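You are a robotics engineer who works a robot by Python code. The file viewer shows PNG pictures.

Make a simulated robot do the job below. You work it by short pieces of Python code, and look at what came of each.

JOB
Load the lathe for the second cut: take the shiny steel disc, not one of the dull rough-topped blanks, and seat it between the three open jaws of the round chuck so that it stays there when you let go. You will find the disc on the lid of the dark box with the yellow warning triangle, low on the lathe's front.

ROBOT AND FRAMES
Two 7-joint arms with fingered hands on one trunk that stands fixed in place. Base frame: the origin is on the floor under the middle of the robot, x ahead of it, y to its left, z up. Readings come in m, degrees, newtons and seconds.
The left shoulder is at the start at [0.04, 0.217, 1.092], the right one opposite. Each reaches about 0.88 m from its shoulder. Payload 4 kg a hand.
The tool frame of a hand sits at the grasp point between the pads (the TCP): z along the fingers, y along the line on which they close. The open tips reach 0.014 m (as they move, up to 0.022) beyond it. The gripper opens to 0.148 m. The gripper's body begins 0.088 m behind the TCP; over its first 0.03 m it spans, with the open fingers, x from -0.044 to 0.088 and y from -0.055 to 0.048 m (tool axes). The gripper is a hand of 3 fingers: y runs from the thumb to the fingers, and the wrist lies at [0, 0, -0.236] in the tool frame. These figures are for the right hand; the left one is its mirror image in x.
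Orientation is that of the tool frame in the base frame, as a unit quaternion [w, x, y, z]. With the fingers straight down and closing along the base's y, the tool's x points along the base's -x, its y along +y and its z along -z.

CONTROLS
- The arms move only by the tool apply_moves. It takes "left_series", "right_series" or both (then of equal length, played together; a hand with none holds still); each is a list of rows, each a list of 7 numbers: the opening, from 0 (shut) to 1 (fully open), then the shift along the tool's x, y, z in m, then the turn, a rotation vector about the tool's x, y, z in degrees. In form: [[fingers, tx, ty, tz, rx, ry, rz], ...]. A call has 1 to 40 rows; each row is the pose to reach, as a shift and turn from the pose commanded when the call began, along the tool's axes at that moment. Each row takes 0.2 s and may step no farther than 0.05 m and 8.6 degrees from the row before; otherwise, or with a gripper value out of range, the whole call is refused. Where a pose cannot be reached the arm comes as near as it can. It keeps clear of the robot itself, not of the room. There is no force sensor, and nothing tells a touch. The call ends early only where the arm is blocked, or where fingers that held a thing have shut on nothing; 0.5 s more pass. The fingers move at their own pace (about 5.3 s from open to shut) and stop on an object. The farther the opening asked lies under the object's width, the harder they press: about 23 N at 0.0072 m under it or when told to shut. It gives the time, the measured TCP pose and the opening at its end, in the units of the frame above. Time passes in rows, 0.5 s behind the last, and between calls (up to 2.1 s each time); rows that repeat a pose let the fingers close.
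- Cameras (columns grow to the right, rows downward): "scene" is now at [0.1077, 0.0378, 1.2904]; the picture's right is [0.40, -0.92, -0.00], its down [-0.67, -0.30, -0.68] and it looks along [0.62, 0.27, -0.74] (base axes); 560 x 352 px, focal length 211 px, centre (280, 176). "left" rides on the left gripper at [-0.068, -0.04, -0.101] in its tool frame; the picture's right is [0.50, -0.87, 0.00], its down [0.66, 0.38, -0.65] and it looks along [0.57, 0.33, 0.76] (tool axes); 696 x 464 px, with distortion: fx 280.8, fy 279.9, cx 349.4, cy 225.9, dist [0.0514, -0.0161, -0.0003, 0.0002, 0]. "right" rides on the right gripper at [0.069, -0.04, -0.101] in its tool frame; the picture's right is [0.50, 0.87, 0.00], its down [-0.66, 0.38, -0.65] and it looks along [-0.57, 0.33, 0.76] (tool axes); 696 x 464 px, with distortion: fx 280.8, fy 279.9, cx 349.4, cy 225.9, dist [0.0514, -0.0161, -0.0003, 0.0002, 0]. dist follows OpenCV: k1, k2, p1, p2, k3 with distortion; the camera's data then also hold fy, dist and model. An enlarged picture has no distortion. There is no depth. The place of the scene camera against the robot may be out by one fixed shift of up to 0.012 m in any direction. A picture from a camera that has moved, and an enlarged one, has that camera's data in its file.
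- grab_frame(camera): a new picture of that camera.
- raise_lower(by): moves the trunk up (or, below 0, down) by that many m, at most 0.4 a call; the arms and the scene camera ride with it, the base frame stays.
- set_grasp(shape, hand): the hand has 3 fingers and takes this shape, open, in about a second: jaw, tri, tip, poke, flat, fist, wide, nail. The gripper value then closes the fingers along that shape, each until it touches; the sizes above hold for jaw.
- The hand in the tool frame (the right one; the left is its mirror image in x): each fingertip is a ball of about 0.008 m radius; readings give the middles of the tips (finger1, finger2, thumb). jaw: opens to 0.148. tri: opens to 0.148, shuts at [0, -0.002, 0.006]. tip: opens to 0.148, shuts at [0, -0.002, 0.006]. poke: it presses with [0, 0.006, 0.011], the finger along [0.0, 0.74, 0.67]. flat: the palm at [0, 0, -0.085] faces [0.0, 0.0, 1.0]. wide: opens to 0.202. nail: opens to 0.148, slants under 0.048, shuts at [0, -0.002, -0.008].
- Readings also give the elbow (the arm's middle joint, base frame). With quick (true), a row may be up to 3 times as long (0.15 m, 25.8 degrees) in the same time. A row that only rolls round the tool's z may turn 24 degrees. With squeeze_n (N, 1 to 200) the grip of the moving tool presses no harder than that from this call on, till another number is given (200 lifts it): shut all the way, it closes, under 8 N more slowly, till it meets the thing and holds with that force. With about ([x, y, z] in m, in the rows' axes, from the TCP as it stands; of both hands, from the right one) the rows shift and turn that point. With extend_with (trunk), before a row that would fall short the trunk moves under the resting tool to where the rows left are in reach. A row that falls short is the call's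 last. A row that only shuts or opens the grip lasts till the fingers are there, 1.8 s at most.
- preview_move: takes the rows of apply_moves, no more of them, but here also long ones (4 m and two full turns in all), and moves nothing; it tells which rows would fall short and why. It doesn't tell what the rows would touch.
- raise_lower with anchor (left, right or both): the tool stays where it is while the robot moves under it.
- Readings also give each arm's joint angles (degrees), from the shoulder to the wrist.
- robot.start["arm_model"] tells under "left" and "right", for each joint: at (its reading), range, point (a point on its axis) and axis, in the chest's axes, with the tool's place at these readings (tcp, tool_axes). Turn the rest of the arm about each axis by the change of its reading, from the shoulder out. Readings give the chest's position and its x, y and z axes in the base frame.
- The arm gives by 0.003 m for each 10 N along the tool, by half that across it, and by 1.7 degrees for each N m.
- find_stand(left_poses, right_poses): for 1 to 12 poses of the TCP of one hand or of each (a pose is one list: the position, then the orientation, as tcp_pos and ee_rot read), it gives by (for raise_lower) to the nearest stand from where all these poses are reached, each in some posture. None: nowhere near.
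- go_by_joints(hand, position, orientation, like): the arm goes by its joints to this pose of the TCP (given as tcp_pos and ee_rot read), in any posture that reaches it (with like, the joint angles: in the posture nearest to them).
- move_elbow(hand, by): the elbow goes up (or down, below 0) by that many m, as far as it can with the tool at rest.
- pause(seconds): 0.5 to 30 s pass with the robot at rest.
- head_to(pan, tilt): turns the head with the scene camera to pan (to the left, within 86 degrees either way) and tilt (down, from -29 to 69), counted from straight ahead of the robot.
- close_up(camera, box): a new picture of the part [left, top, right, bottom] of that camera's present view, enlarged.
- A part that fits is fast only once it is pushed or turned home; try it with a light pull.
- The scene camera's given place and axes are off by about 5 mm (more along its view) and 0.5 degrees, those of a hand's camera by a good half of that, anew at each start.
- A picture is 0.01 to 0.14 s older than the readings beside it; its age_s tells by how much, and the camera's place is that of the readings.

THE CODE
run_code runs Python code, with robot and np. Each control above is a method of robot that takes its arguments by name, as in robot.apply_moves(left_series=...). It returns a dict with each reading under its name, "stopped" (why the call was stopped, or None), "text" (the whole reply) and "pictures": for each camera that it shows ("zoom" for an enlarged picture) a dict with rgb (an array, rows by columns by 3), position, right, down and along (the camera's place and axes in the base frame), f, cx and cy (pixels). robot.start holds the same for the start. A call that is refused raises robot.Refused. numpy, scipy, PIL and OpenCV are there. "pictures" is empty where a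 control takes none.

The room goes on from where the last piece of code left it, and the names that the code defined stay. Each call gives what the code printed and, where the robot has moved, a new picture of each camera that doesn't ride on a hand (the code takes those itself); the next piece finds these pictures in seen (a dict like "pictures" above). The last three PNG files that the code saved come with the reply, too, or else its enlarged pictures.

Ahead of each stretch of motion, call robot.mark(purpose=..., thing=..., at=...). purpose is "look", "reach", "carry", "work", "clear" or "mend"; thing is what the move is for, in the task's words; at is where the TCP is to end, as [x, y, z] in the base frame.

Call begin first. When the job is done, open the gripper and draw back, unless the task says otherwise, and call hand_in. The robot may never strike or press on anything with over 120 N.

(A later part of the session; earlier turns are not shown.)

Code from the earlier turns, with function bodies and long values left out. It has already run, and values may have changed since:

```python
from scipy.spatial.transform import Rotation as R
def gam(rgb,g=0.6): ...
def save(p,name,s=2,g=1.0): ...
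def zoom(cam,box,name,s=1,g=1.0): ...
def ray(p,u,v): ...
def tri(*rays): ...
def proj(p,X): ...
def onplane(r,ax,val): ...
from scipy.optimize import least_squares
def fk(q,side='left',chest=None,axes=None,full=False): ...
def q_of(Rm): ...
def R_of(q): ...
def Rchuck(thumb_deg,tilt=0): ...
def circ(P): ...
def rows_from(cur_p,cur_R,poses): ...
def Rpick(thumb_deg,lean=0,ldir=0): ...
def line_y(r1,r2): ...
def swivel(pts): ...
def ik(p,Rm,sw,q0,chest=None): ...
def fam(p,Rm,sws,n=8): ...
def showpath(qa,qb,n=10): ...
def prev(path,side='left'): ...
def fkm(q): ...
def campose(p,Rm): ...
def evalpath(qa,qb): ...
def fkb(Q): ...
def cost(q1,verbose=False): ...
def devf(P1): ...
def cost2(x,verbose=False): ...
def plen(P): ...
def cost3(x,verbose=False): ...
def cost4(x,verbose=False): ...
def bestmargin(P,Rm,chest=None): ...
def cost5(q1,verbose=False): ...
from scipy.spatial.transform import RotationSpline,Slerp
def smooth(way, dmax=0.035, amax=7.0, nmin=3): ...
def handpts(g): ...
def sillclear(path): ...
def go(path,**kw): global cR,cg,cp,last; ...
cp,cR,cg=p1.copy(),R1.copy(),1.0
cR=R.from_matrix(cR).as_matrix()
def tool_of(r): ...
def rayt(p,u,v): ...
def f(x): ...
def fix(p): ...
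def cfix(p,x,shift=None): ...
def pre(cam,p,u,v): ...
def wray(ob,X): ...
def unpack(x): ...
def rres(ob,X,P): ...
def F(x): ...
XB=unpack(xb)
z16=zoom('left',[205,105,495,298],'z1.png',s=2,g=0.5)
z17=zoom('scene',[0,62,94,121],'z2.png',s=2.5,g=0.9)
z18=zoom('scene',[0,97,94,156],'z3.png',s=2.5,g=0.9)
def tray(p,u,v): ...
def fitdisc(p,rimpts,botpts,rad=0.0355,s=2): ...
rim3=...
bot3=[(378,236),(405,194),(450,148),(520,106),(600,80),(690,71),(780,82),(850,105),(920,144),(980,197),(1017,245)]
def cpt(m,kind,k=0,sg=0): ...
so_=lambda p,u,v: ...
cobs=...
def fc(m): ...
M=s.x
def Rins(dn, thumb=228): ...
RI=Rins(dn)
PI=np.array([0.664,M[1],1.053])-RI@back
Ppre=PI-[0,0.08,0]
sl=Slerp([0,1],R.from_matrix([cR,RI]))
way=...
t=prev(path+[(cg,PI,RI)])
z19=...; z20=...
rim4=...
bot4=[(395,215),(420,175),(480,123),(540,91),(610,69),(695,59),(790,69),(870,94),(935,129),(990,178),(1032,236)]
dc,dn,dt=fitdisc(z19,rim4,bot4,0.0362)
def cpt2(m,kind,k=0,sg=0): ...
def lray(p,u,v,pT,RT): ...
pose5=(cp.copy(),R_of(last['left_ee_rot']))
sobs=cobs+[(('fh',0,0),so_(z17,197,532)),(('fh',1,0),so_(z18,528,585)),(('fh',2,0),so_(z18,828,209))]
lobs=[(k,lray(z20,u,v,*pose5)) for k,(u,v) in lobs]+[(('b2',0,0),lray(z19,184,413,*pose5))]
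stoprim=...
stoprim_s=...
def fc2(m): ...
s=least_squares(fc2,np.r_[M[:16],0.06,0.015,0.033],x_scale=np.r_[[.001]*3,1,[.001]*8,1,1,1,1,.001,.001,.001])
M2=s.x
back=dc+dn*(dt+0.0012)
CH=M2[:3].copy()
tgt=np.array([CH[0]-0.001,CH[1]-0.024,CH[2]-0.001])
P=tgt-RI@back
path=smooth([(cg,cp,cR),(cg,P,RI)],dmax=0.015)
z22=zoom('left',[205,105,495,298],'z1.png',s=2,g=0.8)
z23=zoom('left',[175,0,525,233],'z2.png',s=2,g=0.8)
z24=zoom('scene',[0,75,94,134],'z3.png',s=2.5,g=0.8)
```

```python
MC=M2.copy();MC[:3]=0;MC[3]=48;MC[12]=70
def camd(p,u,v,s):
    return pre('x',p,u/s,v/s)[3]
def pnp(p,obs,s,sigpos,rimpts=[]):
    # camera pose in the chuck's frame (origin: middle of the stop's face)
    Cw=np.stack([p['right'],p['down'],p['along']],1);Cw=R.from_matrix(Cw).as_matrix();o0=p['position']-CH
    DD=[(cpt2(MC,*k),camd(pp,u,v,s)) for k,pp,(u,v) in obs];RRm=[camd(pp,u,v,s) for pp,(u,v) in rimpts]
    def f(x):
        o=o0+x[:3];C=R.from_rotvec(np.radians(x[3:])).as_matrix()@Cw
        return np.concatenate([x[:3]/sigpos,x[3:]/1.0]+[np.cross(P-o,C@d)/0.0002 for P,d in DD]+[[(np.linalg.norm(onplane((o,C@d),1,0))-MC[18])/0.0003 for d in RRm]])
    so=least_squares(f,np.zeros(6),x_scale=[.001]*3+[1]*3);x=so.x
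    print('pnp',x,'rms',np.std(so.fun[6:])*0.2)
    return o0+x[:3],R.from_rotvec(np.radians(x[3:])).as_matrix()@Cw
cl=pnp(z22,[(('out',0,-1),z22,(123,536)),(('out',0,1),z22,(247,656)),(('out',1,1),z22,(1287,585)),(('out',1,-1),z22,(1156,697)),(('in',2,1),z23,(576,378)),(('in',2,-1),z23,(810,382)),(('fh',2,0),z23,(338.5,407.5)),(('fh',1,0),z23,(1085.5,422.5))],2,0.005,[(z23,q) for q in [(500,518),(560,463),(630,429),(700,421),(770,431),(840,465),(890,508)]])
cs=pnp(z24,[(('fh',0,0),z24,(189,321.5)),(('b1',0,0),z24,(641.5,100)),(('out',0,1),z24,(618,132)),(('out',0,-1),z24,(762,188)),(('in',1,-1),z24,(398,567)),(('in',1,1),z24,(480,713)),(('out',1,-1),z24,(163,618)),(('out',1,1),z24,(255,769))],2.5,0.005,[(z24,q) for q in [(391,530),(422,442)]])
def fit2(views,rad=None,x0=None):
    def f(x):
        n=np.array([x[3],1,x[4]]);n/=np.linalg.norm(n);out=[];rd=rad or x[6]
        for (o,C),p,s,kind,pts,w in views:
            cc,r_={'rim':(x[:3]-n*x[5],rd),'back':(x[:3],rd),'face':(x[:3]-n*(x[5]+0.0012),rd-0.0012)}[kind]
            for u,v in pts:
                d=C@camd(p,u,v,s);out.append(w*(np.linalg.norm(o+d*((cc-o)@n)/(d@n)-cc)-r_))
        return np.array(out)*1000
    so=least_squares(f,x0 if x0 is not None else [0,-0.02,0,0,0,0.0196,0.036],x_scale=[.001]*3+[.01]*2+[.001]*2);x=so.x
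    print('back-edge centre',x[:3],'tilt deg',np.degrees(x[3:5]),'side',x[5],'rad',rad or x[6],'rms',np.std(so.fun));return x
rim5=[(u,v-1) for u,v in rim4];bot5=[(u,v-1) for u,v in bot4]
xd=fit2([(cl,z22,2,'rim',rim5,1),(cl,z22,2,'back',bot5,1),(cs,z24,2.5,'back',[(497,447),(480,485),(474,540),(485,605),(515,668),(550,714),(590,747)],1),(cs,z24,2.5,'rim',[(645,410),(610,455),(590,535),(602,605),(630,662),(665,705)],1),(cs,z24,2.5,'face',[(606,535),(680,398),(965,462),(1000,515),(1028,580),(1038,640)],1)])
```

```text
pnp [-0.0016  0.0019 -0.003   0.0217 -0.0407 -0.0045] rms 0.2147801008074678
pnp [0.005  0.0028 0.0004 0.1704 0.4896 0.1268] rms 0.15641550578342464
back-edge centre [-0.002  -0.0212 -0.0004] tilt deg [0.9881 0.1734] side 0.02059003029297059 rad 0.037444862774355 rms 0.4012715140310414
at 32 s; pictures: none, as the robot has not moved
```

```python
Pa=cp+[0.0,0.010,-0.002];Pb=cp+[-0.0025,0.0195,-0.0048]
path=smooth([(cg,cp,cR),(cg,Pa,RI),(cg,Pb,RI)],dmax=0.005)
robot.mark(purpose='carry',thing='shiny steel disc',at=[float(v) for v in Pb])
r=go(path)
z25=zoom('left',[185,105,515,325],'z1.png',s=2,g=0.7)
z26=zoom('left',[235,40,465,193],'z2.png',s=2,g=0.6)
z27=zoom('scene',[0,75,94,134],'z3.png',s=2.5,g=0.8)
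```

```text
clock 33.8
left_tcp_pos [0.6626, 0.6306, 1.0514]
left_ee_rot [-0.24, 0.267, 0.639, 0.68]
left_opening 0.0685
left_fingertips [[-0.0384, 0.0201, 0.0053], [0.0361, 0.0189, 0.006], [0.0001, -0.0415, 0.0062]]
left_joint angles [94.6, 29.6, -123.1, 36.0, 59.9, -108.2, 97.0]
left_elbow [0.3699, 0.377, 1.1029]
chest position [0.0066, 0.0038, 1.091]
cmd [0.6625 0.6315 1.0522] rot err [-0.0775  0.0531  0.0407]
z1.png (460, 696, 3) {'position': array([0.6818, 0.5318, 0.9724]), 'right': array([-0.9497,  0.0661, -0.3062]), 'down': array([-0.2698, -0.6689,  0.6927]), 'along': array([-0.159 ,  0.7404,  0.6531]), 'f': 589.4, 'cx': 346.8, 'cy': 252.2, 'age_s': 0.102}
z2.png (460, 696, 3) {'position': array([0.6818, 0.5318, 0.9724]), 'right': array([-0.9497,  0.0661, -0.3062]), 'down': array([-0.2698, -0.6689,  0.6927]), 'along': array([-0.159 ,  0.7404,  0.6531]), 'f': 857.1, 'cx': 346.1, 'cy': 558.9, 'age_s': 0.102}
z3.png (352, 560, 3) {'position': array([0.1244, 0.0032, 1.3013]), 'right': array([ 0.0014, -1.    ,  0.0024]), 'down': array([-0.6484, -0.0027, -0.7613]), 'along': array([ 0.7613, -0.0005, -0.6484]), 'f': 1256.2, 'cx': 1668.1, 'cy': 602.0, 'age_s': 0.089}
at 34 s; pictures: scene, z1.png, z2.png, z3.png
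```

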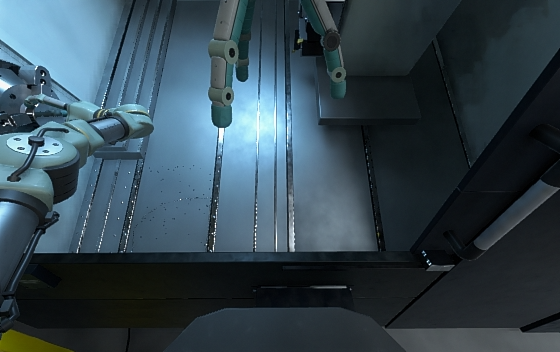

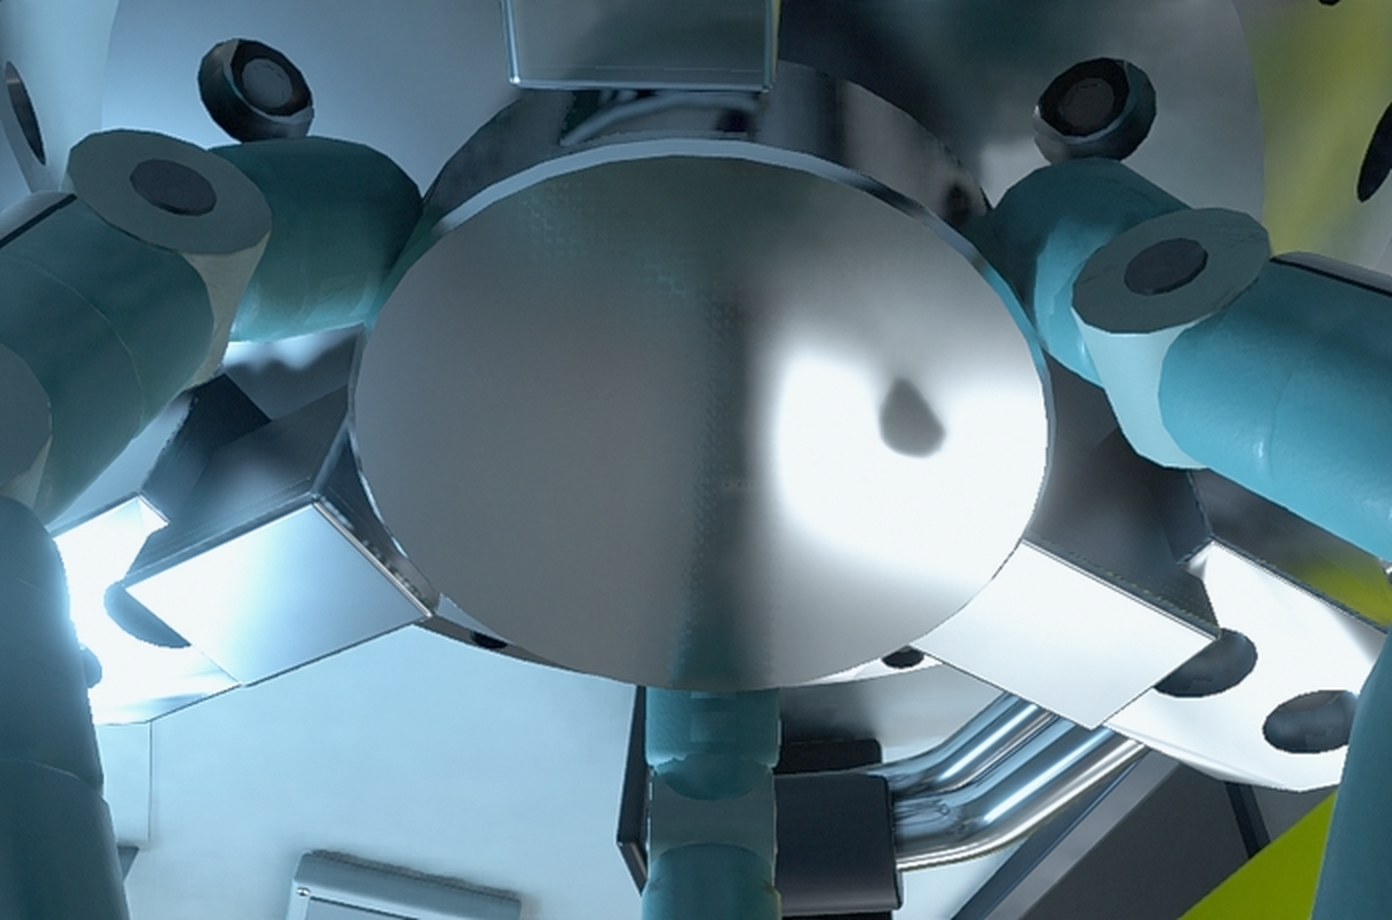

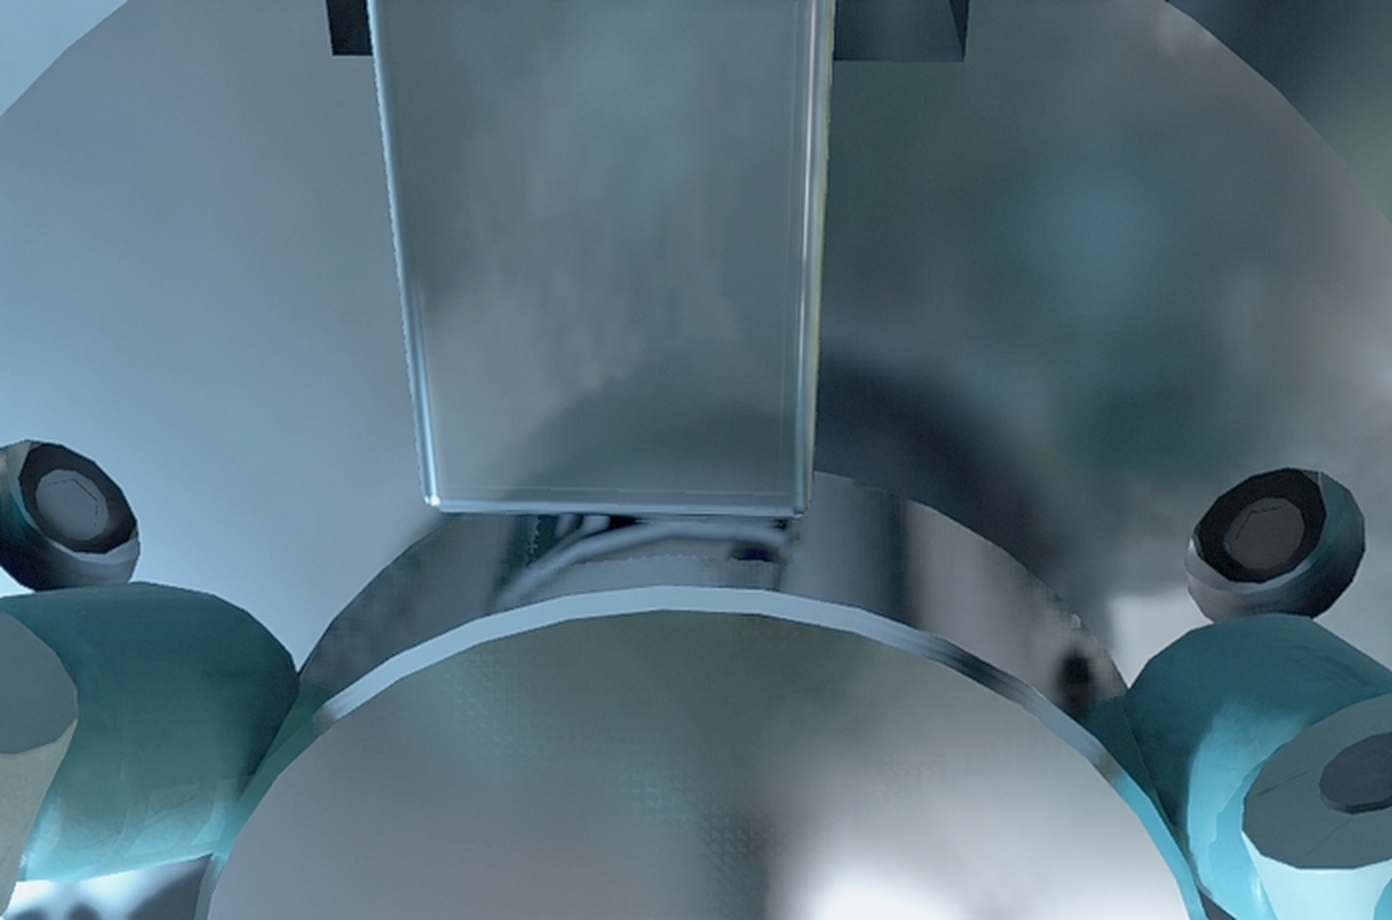

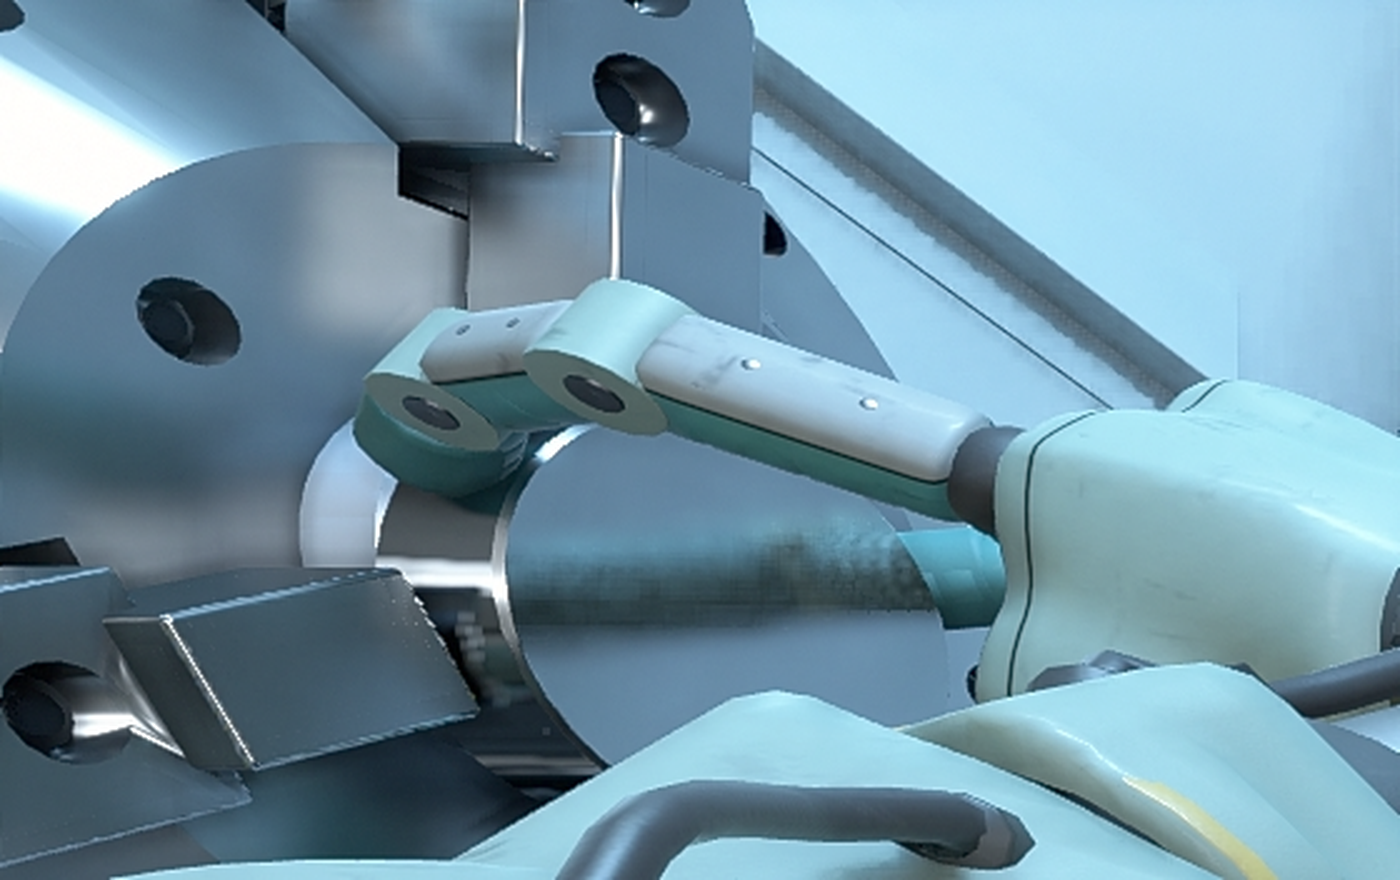

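```python
cl7=pnp(z25,[(('out',0,-1),z25,(122,585)),(('out',0,1),z25,(243,687)),(('in',0,-1),z25,(315,493)),(('in',0,1),z25,(436,614)),(('out',1,1),z25,(1219,635)),(('out',1,-1),z25,(1094,730)),(('in',2,1),z25,(511,88)),(('in',2,-1),z25,(773,92)),(('fh',2,0),z25,(256,94)),(('fh',1,0),z25,(1095,114)),(('b2',1,0),z25,(1316,720))],2,0.005)
sv=[(cs,z27,2.5,'back',[(399,482),(383,520),(377,560)],1),(cs,z27,2.5,'rim',[(545,441),(510,490),(491,565),(503,640),(532,697),(590,762)],1),(cs,z27,2.5,'face',[(507,565),(585,428),(873,500),(903,545),(935,615),(946,690)],1)]
xd7=fit2([(cl7,z22,2,'rim',rim5,1),(cl7,z22,2,'back',bot5,1)]+sv)
def gaps(x,rad=None):
    rad=rad or x[6]
    print('gaps mm',[round(1000*(MC[4]-rad-(x[0]*np.cos(np.radians(a))+x[2]*np.sin(np.radians(a)))),1) for a in (48,168,288)],'to stop',round(-1000*(x[1]+0.0013),1),'COM inside jaws',round(1000*(MC[7]+x[1]-x[5]/2),1))
gaps(xd7)
for rad in [0.0365,0.037,0.0375,0.038]:
    gaps(fit2([(cl7,z22,2,'rim',rim5,1),(cl7,z22,2,'back',bot5,1)],rad),rad)
print(cl7[0]-cl[0])
```

```text
pnp [ 0.0001  0.0024 -0.0023 -0.1533 -0.0347  0.08  ] rms 0.145092285350032
back-edge centre [-0.0041 -0.003  -0.0053] tilt deg [0.2637 0.1299] side 0.019416012927433435 rad 0.037469988276719685 rms 0.26401396886960227
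gaps mm [np.float64(11.0), np.float64(1.3), np.float64(0.5)] to stop 1.7 COM inside jaws 0.7
back-edge centre [-0.0038 -0.005  -0.0072] tilt deg [-0.4847 -0.0206] side 0.019801118915619434 rad 0.0365 rms 0.11085665718991856
gaps mm [np.float64(13.1), np.float64(3.1), np.float64(-0.4)] to stop 3.7 COM inside jaws -1.5
back-edge centre [-0.004  -0.0034 -0.0061] tilt deg [-0.4847 -0.0207] side 0.020072264530877123 rad 0.037 rms 0.11237523561219769
gaps mm [np.float64(12.0), np.float64(2.1), np.float64(0.2)] to stop 2.1 COM inside jaws -0.0
back-edge centre [-0.0043 -0.0018 -0.0051] tilt deg [-0.4847 -0.0207] side 0.020343507729830512 rad 0.0375 rms 0.11389381968116892
gaps mm [np.float64(10.9), np.float64(1.1), np.float64(0.8)] to stop 0.5 COM inside jaws 1.4
back-edge centre [-0.0045 -0.0003 -0.004 ] tilt deg [-0.4847 -0.0206] side 0.02061480581900281 rad 0.038 rms 0.11541240676780097
gaps mm [np.float64(9.8), np.float64(0.1), np.float64(1.4)] to stop -1.0 COM inside jaws 2.8
[-0.002   0.0192 -0.0049]
at 34 s; pictures: none, as the robot has not moved
```

```python
Pc=cp+[-0.001,0.0048,-0.0006]
robot.mark(purpose='work',thing='shiny steel disc',at=[float(v) for v in Pc])
path=[(cg,cp+[-0.0008,0.0012,-0.0005],RI),(cg,cp+[-0.001,0.003,-0.0006],RI),(cg,Pc,RI)]
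r=go(path)
z28=zoom('left',[185,105,515,325],'z1.png',s=2,g=0.7)
z29=zoom('left',[205,105,495,298],'z2.png',s=2,g=0.7)
z30=zoom('scene',[0,75,94,134],'z3.png',s=2.5,g=0.8)
```

```text
clock 35.0
left_tcp_pos [0.662, 0.6325, 1.0528]
left_ee_rot [-0.241, 0.267, 0.64, 0.679]
left_opening 0.0688
left_fingertips [[-0.0377, 0.019, 0.0053], [0.0359, 0.0185, 0.0046], [-0.0004, -0.0418, 0.0047]]
left_joint angles [94.6, 29.9, -123.0, 36.0, 59.7, -108.0, 96.9]
left_elbow [0.3691, 0.3781, 1.1014]
chest position [0.0057, 0.0022, 1.0911]
cmd [0.6615 0.6363 1.0516] rot err [-0.1981  0.1294  0.1768]
z1.png (460, 696, 3) {'position': array([0.6824, 0.5342, 0.973 ]), 'right': array([-0.9501,  0.0634, -0.3055]), 'down': array([-0.268 , -0.6667,  0.6954]), 'along': array([-0.1595,  0.7426,  0.6505]), 'f': 589.4, 'cx': 346.8, 'cy': 252.2, 'age_s': 0.09}
z2.png (460, 696, 3) {'position': array([0.6824, 0.5342, 0.973 ]), 'right': array([-0.9501,  0.0634, -0.3055]), 'down': array([-0.268 , -0.6667,  0.6954]), 'along': array([-0.1595,  0.7426,  0.6505]), 'f': 671.3, 'cx': 346.6, 'cy': 287.3, 'age_s': 0.09}
z3.png (352, 560, 3) {'position': array([0.1245, 0.002 , 1.3013]), 'right': array([ 0.0011, -1.    ,  0.0015]), 'down': array([-0.6485, -0.0018, -0.7612]), 'along': array([ 0.7612, -0.0002, -0.6485]), 'f': 1256.2, 'cx': 1668.1, 'cy': 602.0, 'age_s': 0.077}
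at 35 s; pictures: scene, z1.png, z2.png, z3.png
```

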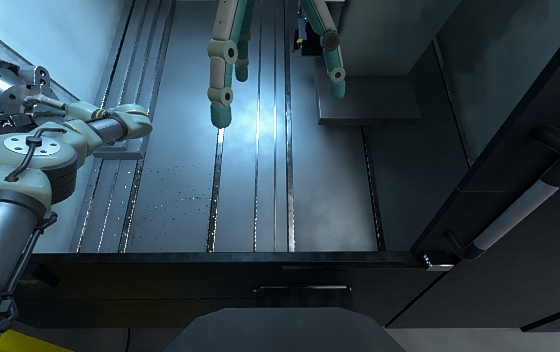

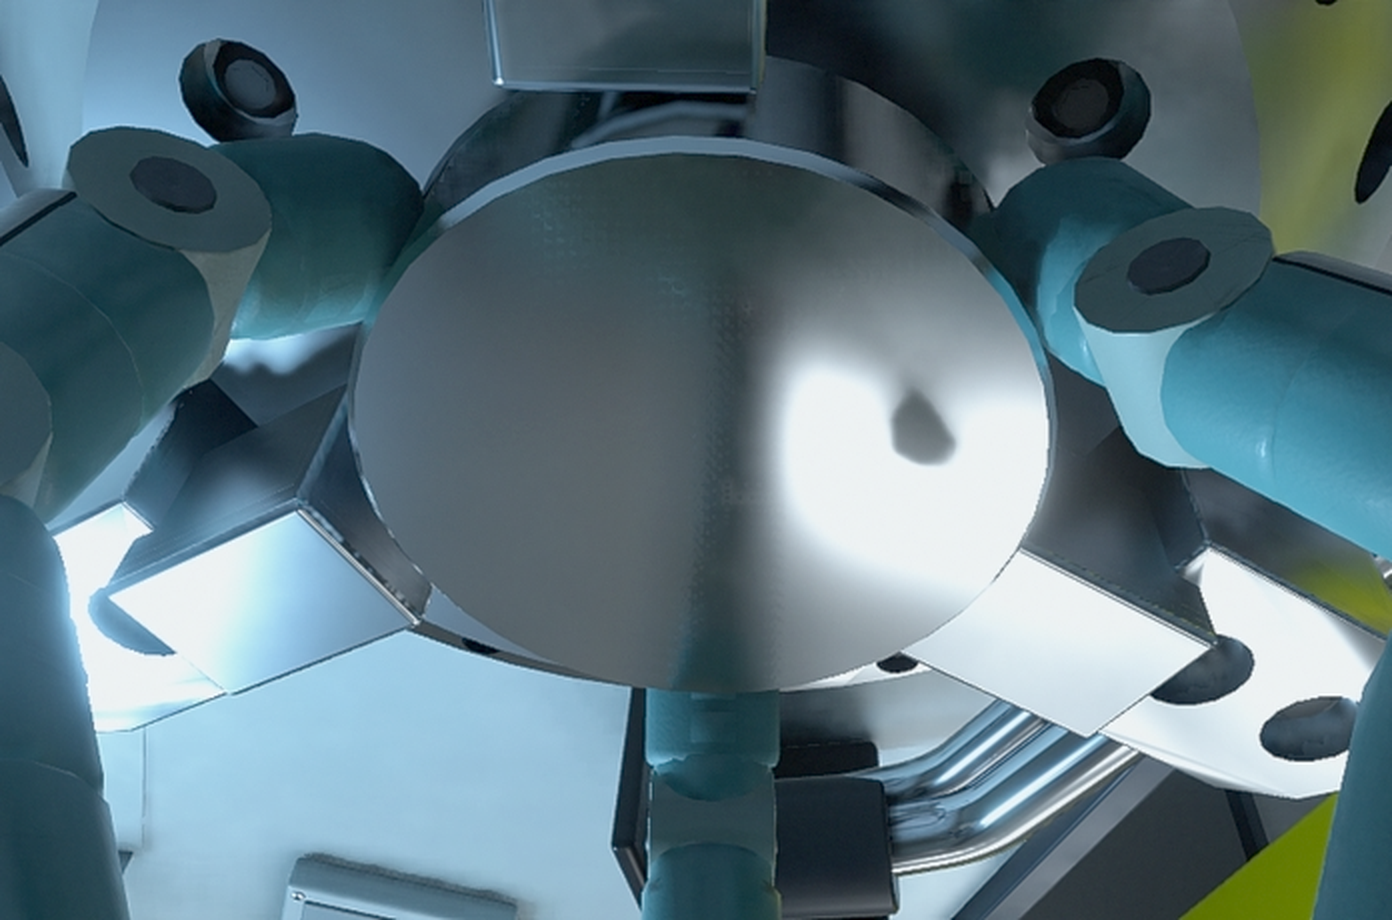

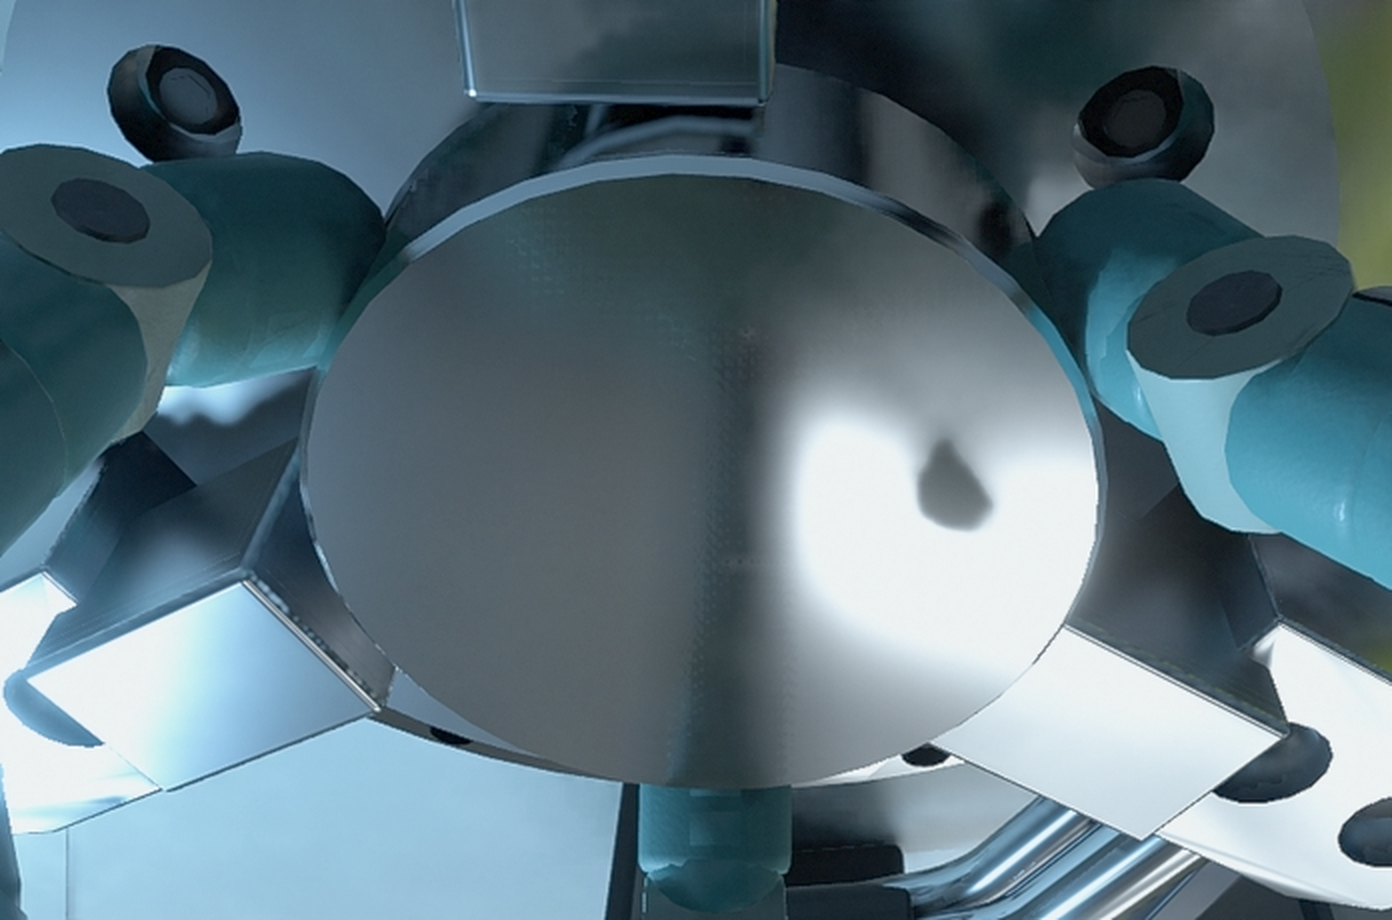

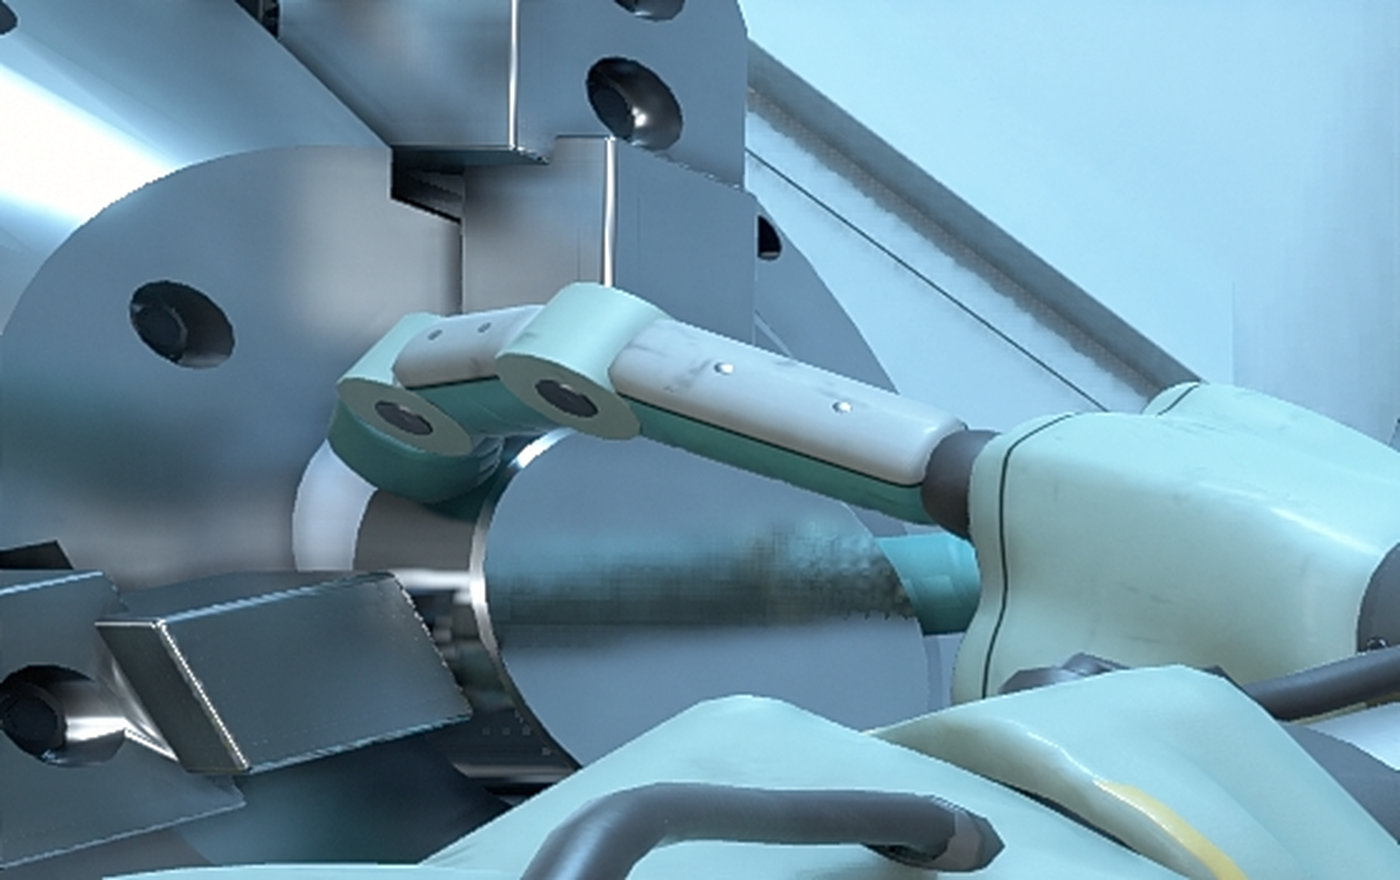

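```python
cl8=pnp(z28,[(('out',0,-1),z28,(106,595)),(('out',0,1),z28,(228,696)),(('in',0,-1),z28,(300,501)),(('in',0,1),z28,(422,622)),(('out',1,1),z28,(1216,643)),(('out',1,-1),z28,(1089,737)),(('in',2,1),z28,(494,88)),(('in',2,-1),z28,(760,93)),(('fh',2,0),z28,(238,94)),(('fh',1,0),z28,(1089,115)),(('b2',1,0),z28,(1314,728))],2,0.005)
cs8=pnp(z30,[(('fh',0,0),z30,(182,324.5)),(('b1',0,0),z30,(634.5,103)),(('out',0,1),z30,(612,135)),(('out',0,-1),z30,(756,192)),(('in',1,-1),z30,(391,570)),(('in',1,1),z30,(473,716)),(('out',1,-1),z30,(155,621)),(('out',1,1),z30,(248,772))],2.5,0.005)
rim6=[(405,247),(460,206),(530,178),(600,161),(670,154),(750,157),(830,176),(910,213),(1000,273),(1062,347),(1095,412),(1107,480),(1098,555),(1065,627),(1015,687),(965,724),(880,765),(792,785),(640,783),(540,756),(430,692),(352,617),(311,530),(300,450),(314,375)]
bot6=[(395,210),(420,167),(478,117),(790,64),(870,89),(935,124),(990,173),(1032,228)]
sv8=[(cs8,z30,2.5,'back',[(377,489),(361,522),(354,562)],1),(cs8,z30,2.5,'rim',[(523,449),(488,495),(470,570),(482,645),(511,702),(568,766)],1),(cs8,z30,2.5,'face',[(486,570),(565,434),(852,506),(882,550),(914,620),(925,695)],1)]
gaps(fit2([(cl8,z29,2,'rim',rim6,1),(cl8,z29,2,'back',bot6,1)]+sv8))
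print(cl8[0]-cl7[0])
```

```text
pnp [-0.0016  0.0019 -0.0023 -0.091  -0.0989  0.0971] rms 0.17416210441731664
pnp [ 0.0037  0.0047  0.0015 -0.0251  0.3932  0.0209] rms 0.12048032282716442
back-edge centre [-0.0054 -0.0014 -0.0055] tilt deg [-0.1016  0.0875] side 0.019488309609109276 rad 0.037461969879203236 rms 0.2664318162958141
gaps mm [np.float64(12.0), np.float64(0.1), np.float64(0.8)] to stop 0.1 COM inside jaws 2.2
[-0.0011  0.0019  0.0006]
at 35 s; pictures: none, as the robot has not moved
```

```python
robot.mark(purpose='clear',thing='shiny steel disc',at=[float(v) for v in cp+[0,0,-0.0008]])
Pd=cp+[0,0,-0.0008]
path=[(g,Pd,RI) for g in [0.425,0.447,0.469,0.491,0.513,0.54,0.57]]
r=go(path)
z31=zoom('left',[185,105,515,325],'z1.png',s=2,g=0.7)
z32=zoom('scene',[0,75,94,134],'z3.png',s=2.5,g=0.8)
```

```text
clock 38.0
left_tcp_pos [0.6618, 0.6373, 1.0516]
left_ee_rot [-0.241, 0.267, 0.639, 0.68]
left_opening 0.0832
left_fingertips [[-0.0432, 0.0254, 0.0059], [0.0425, 0.0254, 0.0063], [-0.0004, -0.0493, 0.0054]]
left_joint angles [94.1, 29.5, -123.3, 34.4, 59.1, -106.4, 96.0]
left_elbow [0.3716, 0.3741, 1.1025]
chest position [0.0048, 0.0012, 1.0914]
cmd [0.6615 0.6363 1.0508] rot err [-0.0469  0.1263  0.1187]
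z1.png (460, 696, 3) {'position': array([0.6822, 0.5382, 0.9718]), 'right': array([-0.9492,  0.0634, -0.3082]), 'down': array([-0.2695, -0.6698,  0.692 ]), 'along': array([-0.1625,  0.7399,  0.6528]), 'f': 589.4, 'cx': 346.8, 'cy': 252.2, 'age_s': 0.086}
z3.png (352, 560, 3) {'position': array([0.1232, 0.0021, 1.3014]), 'right': array([ 0.0014, -1.    ,  0.0015]), 'down': array([-0.6477, -0.002 , -0.7619]), 'along': array([ 0.7619,  0.0001, -0.6477]), 'f': 1256.2, 'cx': 1668.1, 'cy': 602.0, 'age_s': 0.106}
at 38 s; pictures: scene, z1.png, z3.png
```

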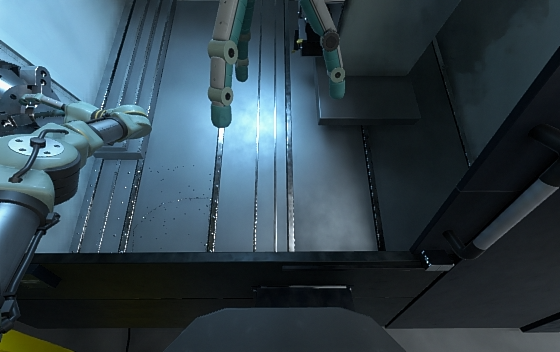

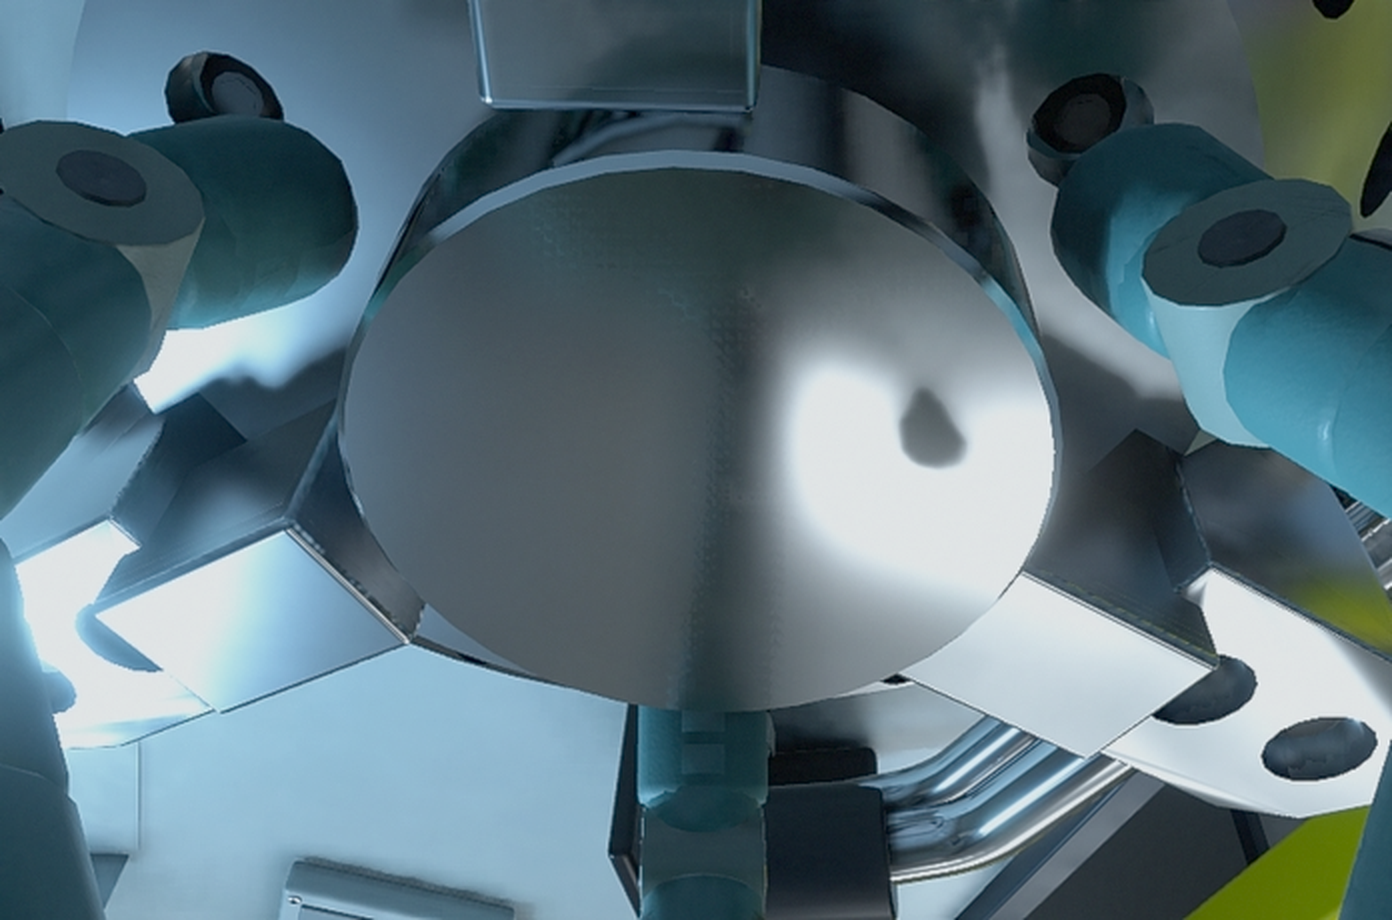

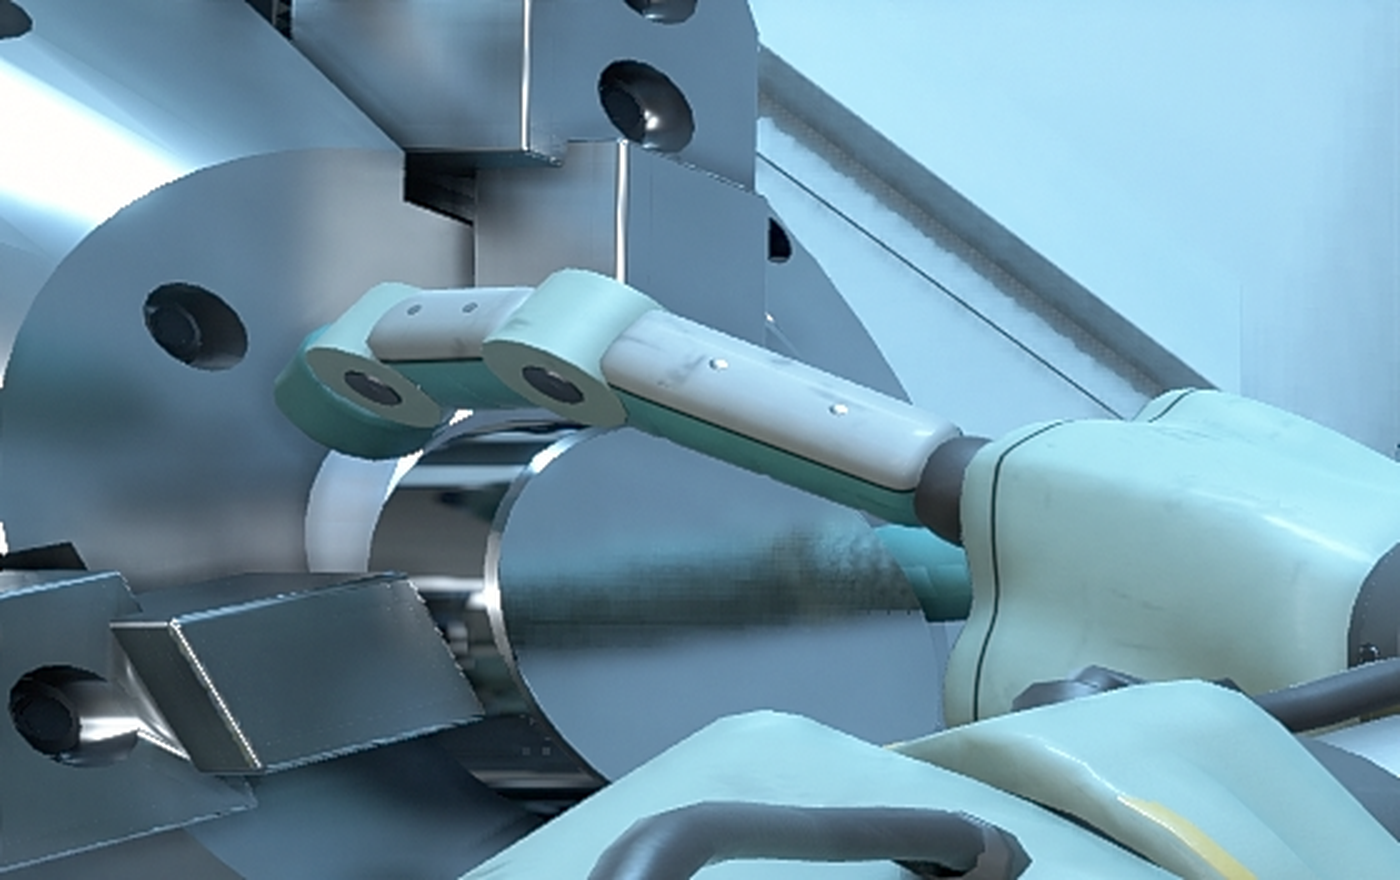

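```python
Pe=np.array([0.625,0.47,1.03])
Re=R.from_rotvec([0,0,-np.radians(14)]).as_matrix()@RI
path=[(0.61,cp+[0,-0.002,0],RI),(0.645,cp+[0,-0.007,0],RI),(0.68,cp+[0,-0.016,0],RI),(0.715,cp+[0,-0.029,0],RI),(0.75,cp+[-0.001,-0.046,-0.0005],RI)]
Ps_=path[-1][1];sl=Slerp([0,1],R.from_matrix([RI,Re]))
for i,s_ in enumerate([0.17,0.36,0.55,0.72,0.86,0.96,1.0]):
    path.append((0.75+0.25*(i+1)/7,Ps_+(Pe-Ps_)*np.array([s_**1.5,s_,s_**1.5]),sl(s_**1.3).as_matrix()))
t=prev(path);print(t)
if t.startswith('every'):
    robot.mark(purpose='clear',thing='shiny steel disc',at=[float(v) for v in Pe])
    r=go(path)
    L9=robot.grab_frame(camera='left')['pictures']['left'];save(L9,'left.png',2,0.8)
    z33=zoom('scene',[0,85,94,144],'z3.png',s=2.5,g=0.8)
```

```text
every row is in reach
clock 41.0
left_tcp_pos [0.6232, 0.4707, 1.0294]
left_ee_rot [-0.156, 0.343, 0.603, 0.703]
left_opening 0.1477
left_fingertips [[-0.0711, 0.0408, 0.0059], [0.0706, 0.0409, 0.0057], [-0.0002, -0.0817, 0.0062]]
left_joint angles [98.4, 36.2, -117.7, 85.9, 91.3, -162.5, 144.8]
left_elbow [0.3514, 0.4114, 1.1246]
chest position [0.0056, 0.0022, 1.0923]
cmd [0.625 0.47  1.03 ] rot err [-0.225   0.1483  0.1582]
z3.png (352, 560, 3) {'position': array([0.1229, 0.0019, 1.3034]), 'right': array([ 0.0014, -1.    ,  0.0013]), 'down': array([-0.6475, -0.0019, -0.7621]), 'along': array([ 0.7621,  0.0002, -0.6475]), 'f': 1256.2, 'cx': 1668.1, 'cy': 542.4, 'age_s': 0.085}
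at 41 s; pictures: scene, left.png, z3.png
```

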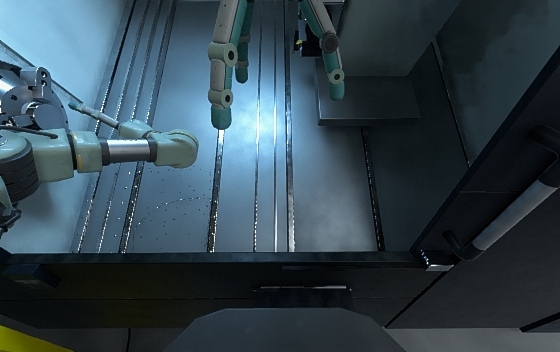

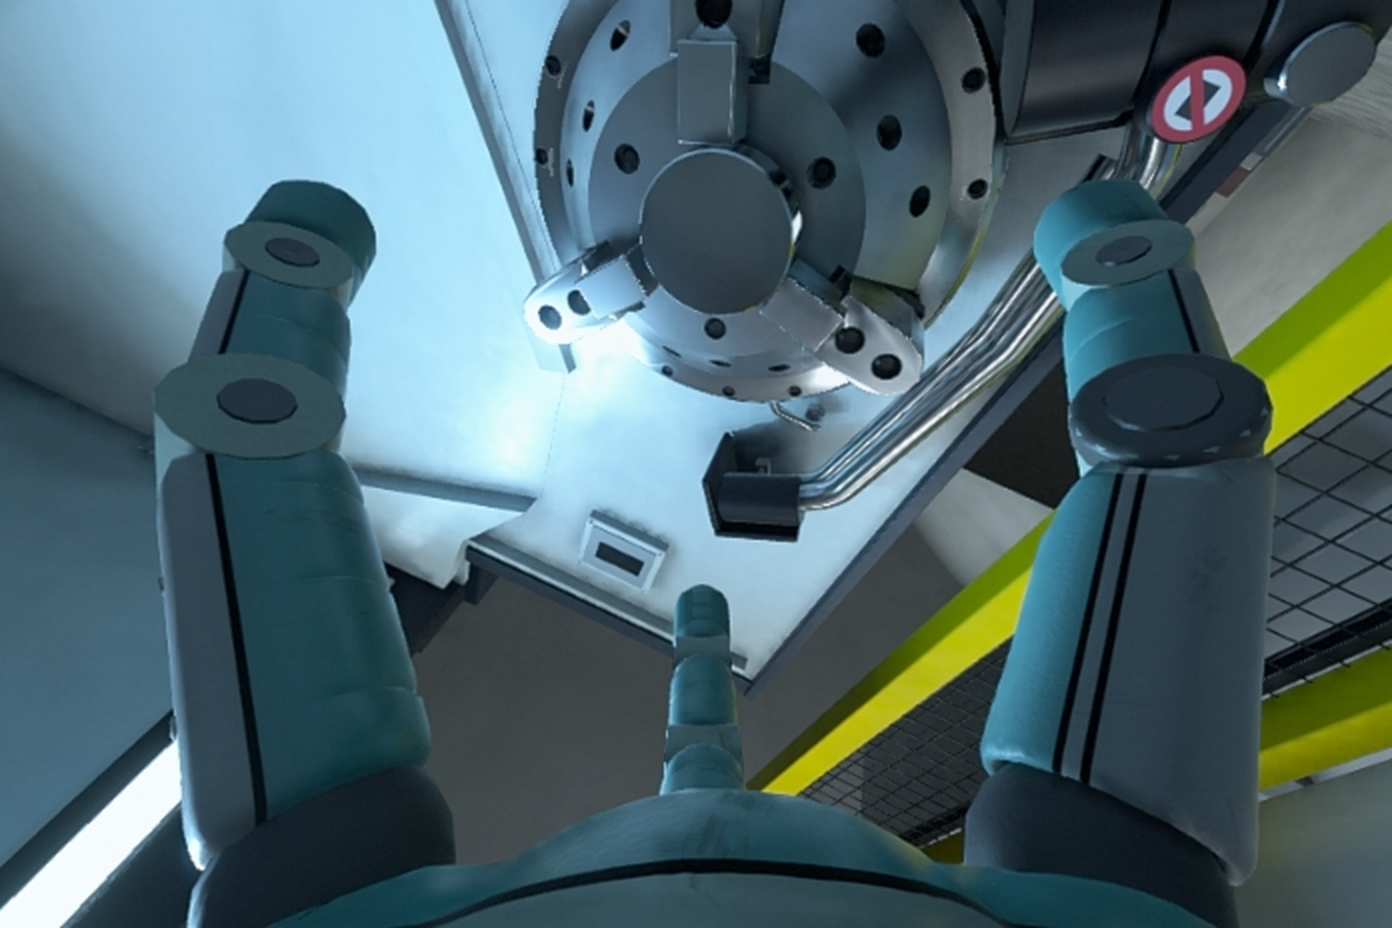

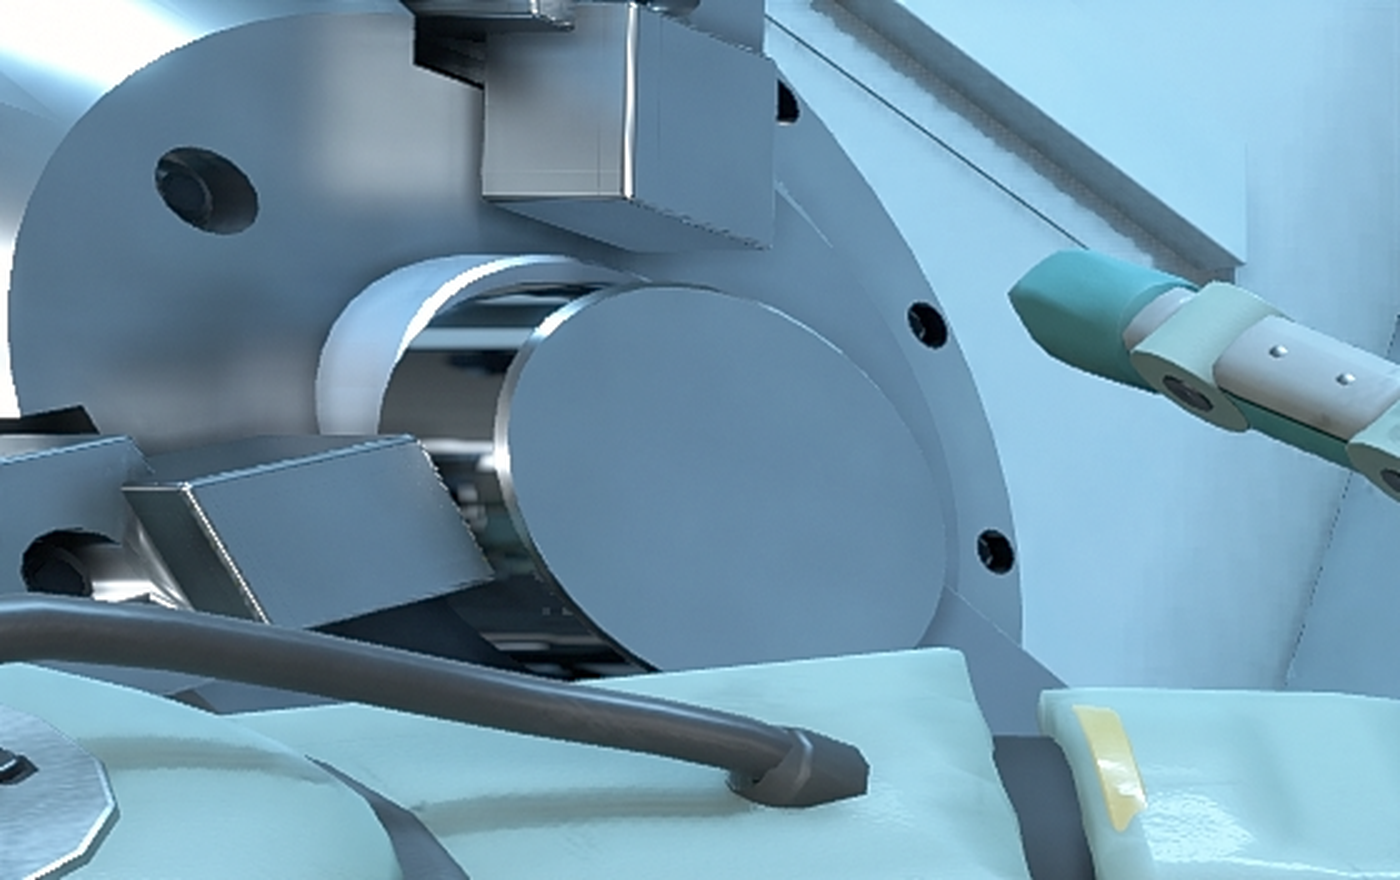

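```python
cs9=pnp(z33,[(('fh',0,0),z33,(207.5,191)),(('in',0,1),z33,(629,200)),(('in',0,-1),z33,(773,248)),(('out',0,-1),z33,(777,59)),(('in',1,-1),z33,(415,435)),(('in',1,1),z33,(496,578)),(('out',1,-1),z33,(183,485))],2.5,0.005)
x9=fit2([(cs9,z33,2.5,'back',[(402,356),(387,388),(379,428),(440,312),(490,289)],1),(cs9,z33,2.5,'rim',[(547,315),(512,360),(495,432),(507,508),(536,565),(593,629),(660,283)],1),(cs9,z33,2.5,'face',[(510,432),(590,299),(760,301),(845,353),(905,422),(946,520),(938,610)],1)],rad=0.03746,x0=[-0.005,-0.001,-0.006,0,0,0.0195,0.037]);gaps(x9,0.03746)
z34=zoom('left',[270,55,450,175],'z1.png',s=2,g=0.7)
```

```text
pnp [0.0034 0.0031 0.0001 0.11   0.3588 0.0634] rms 0.11554734538027236
back-edge centre [-0.0084 -0.0048 -0.0052] tilt deg [-0.5284 -0.6116] side 0.01942998680668368 rad 0.03746 rms 0.25600279997034325
gaps mm [np.float64(13.7), np.float64(-2.8), np.float64(2.0)] to stop 3.5 COM inside jaws -1.1
z1.png (460, 696, 3) {'position': array([0.6197, 0.3694, 0.9505]), 'right': array([-0.9054,  0.2932, -0.307 ]), 'down': array([-0.4238, -0.5794,  0.6962]), 'along': array([0.0262, 0.7605, 0.6488]), 'f': 1093.3, 'cx': 307.3, 'cy': 656.5, 'age_s': 0.098}
at 41 s; pictures: z1.png
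```

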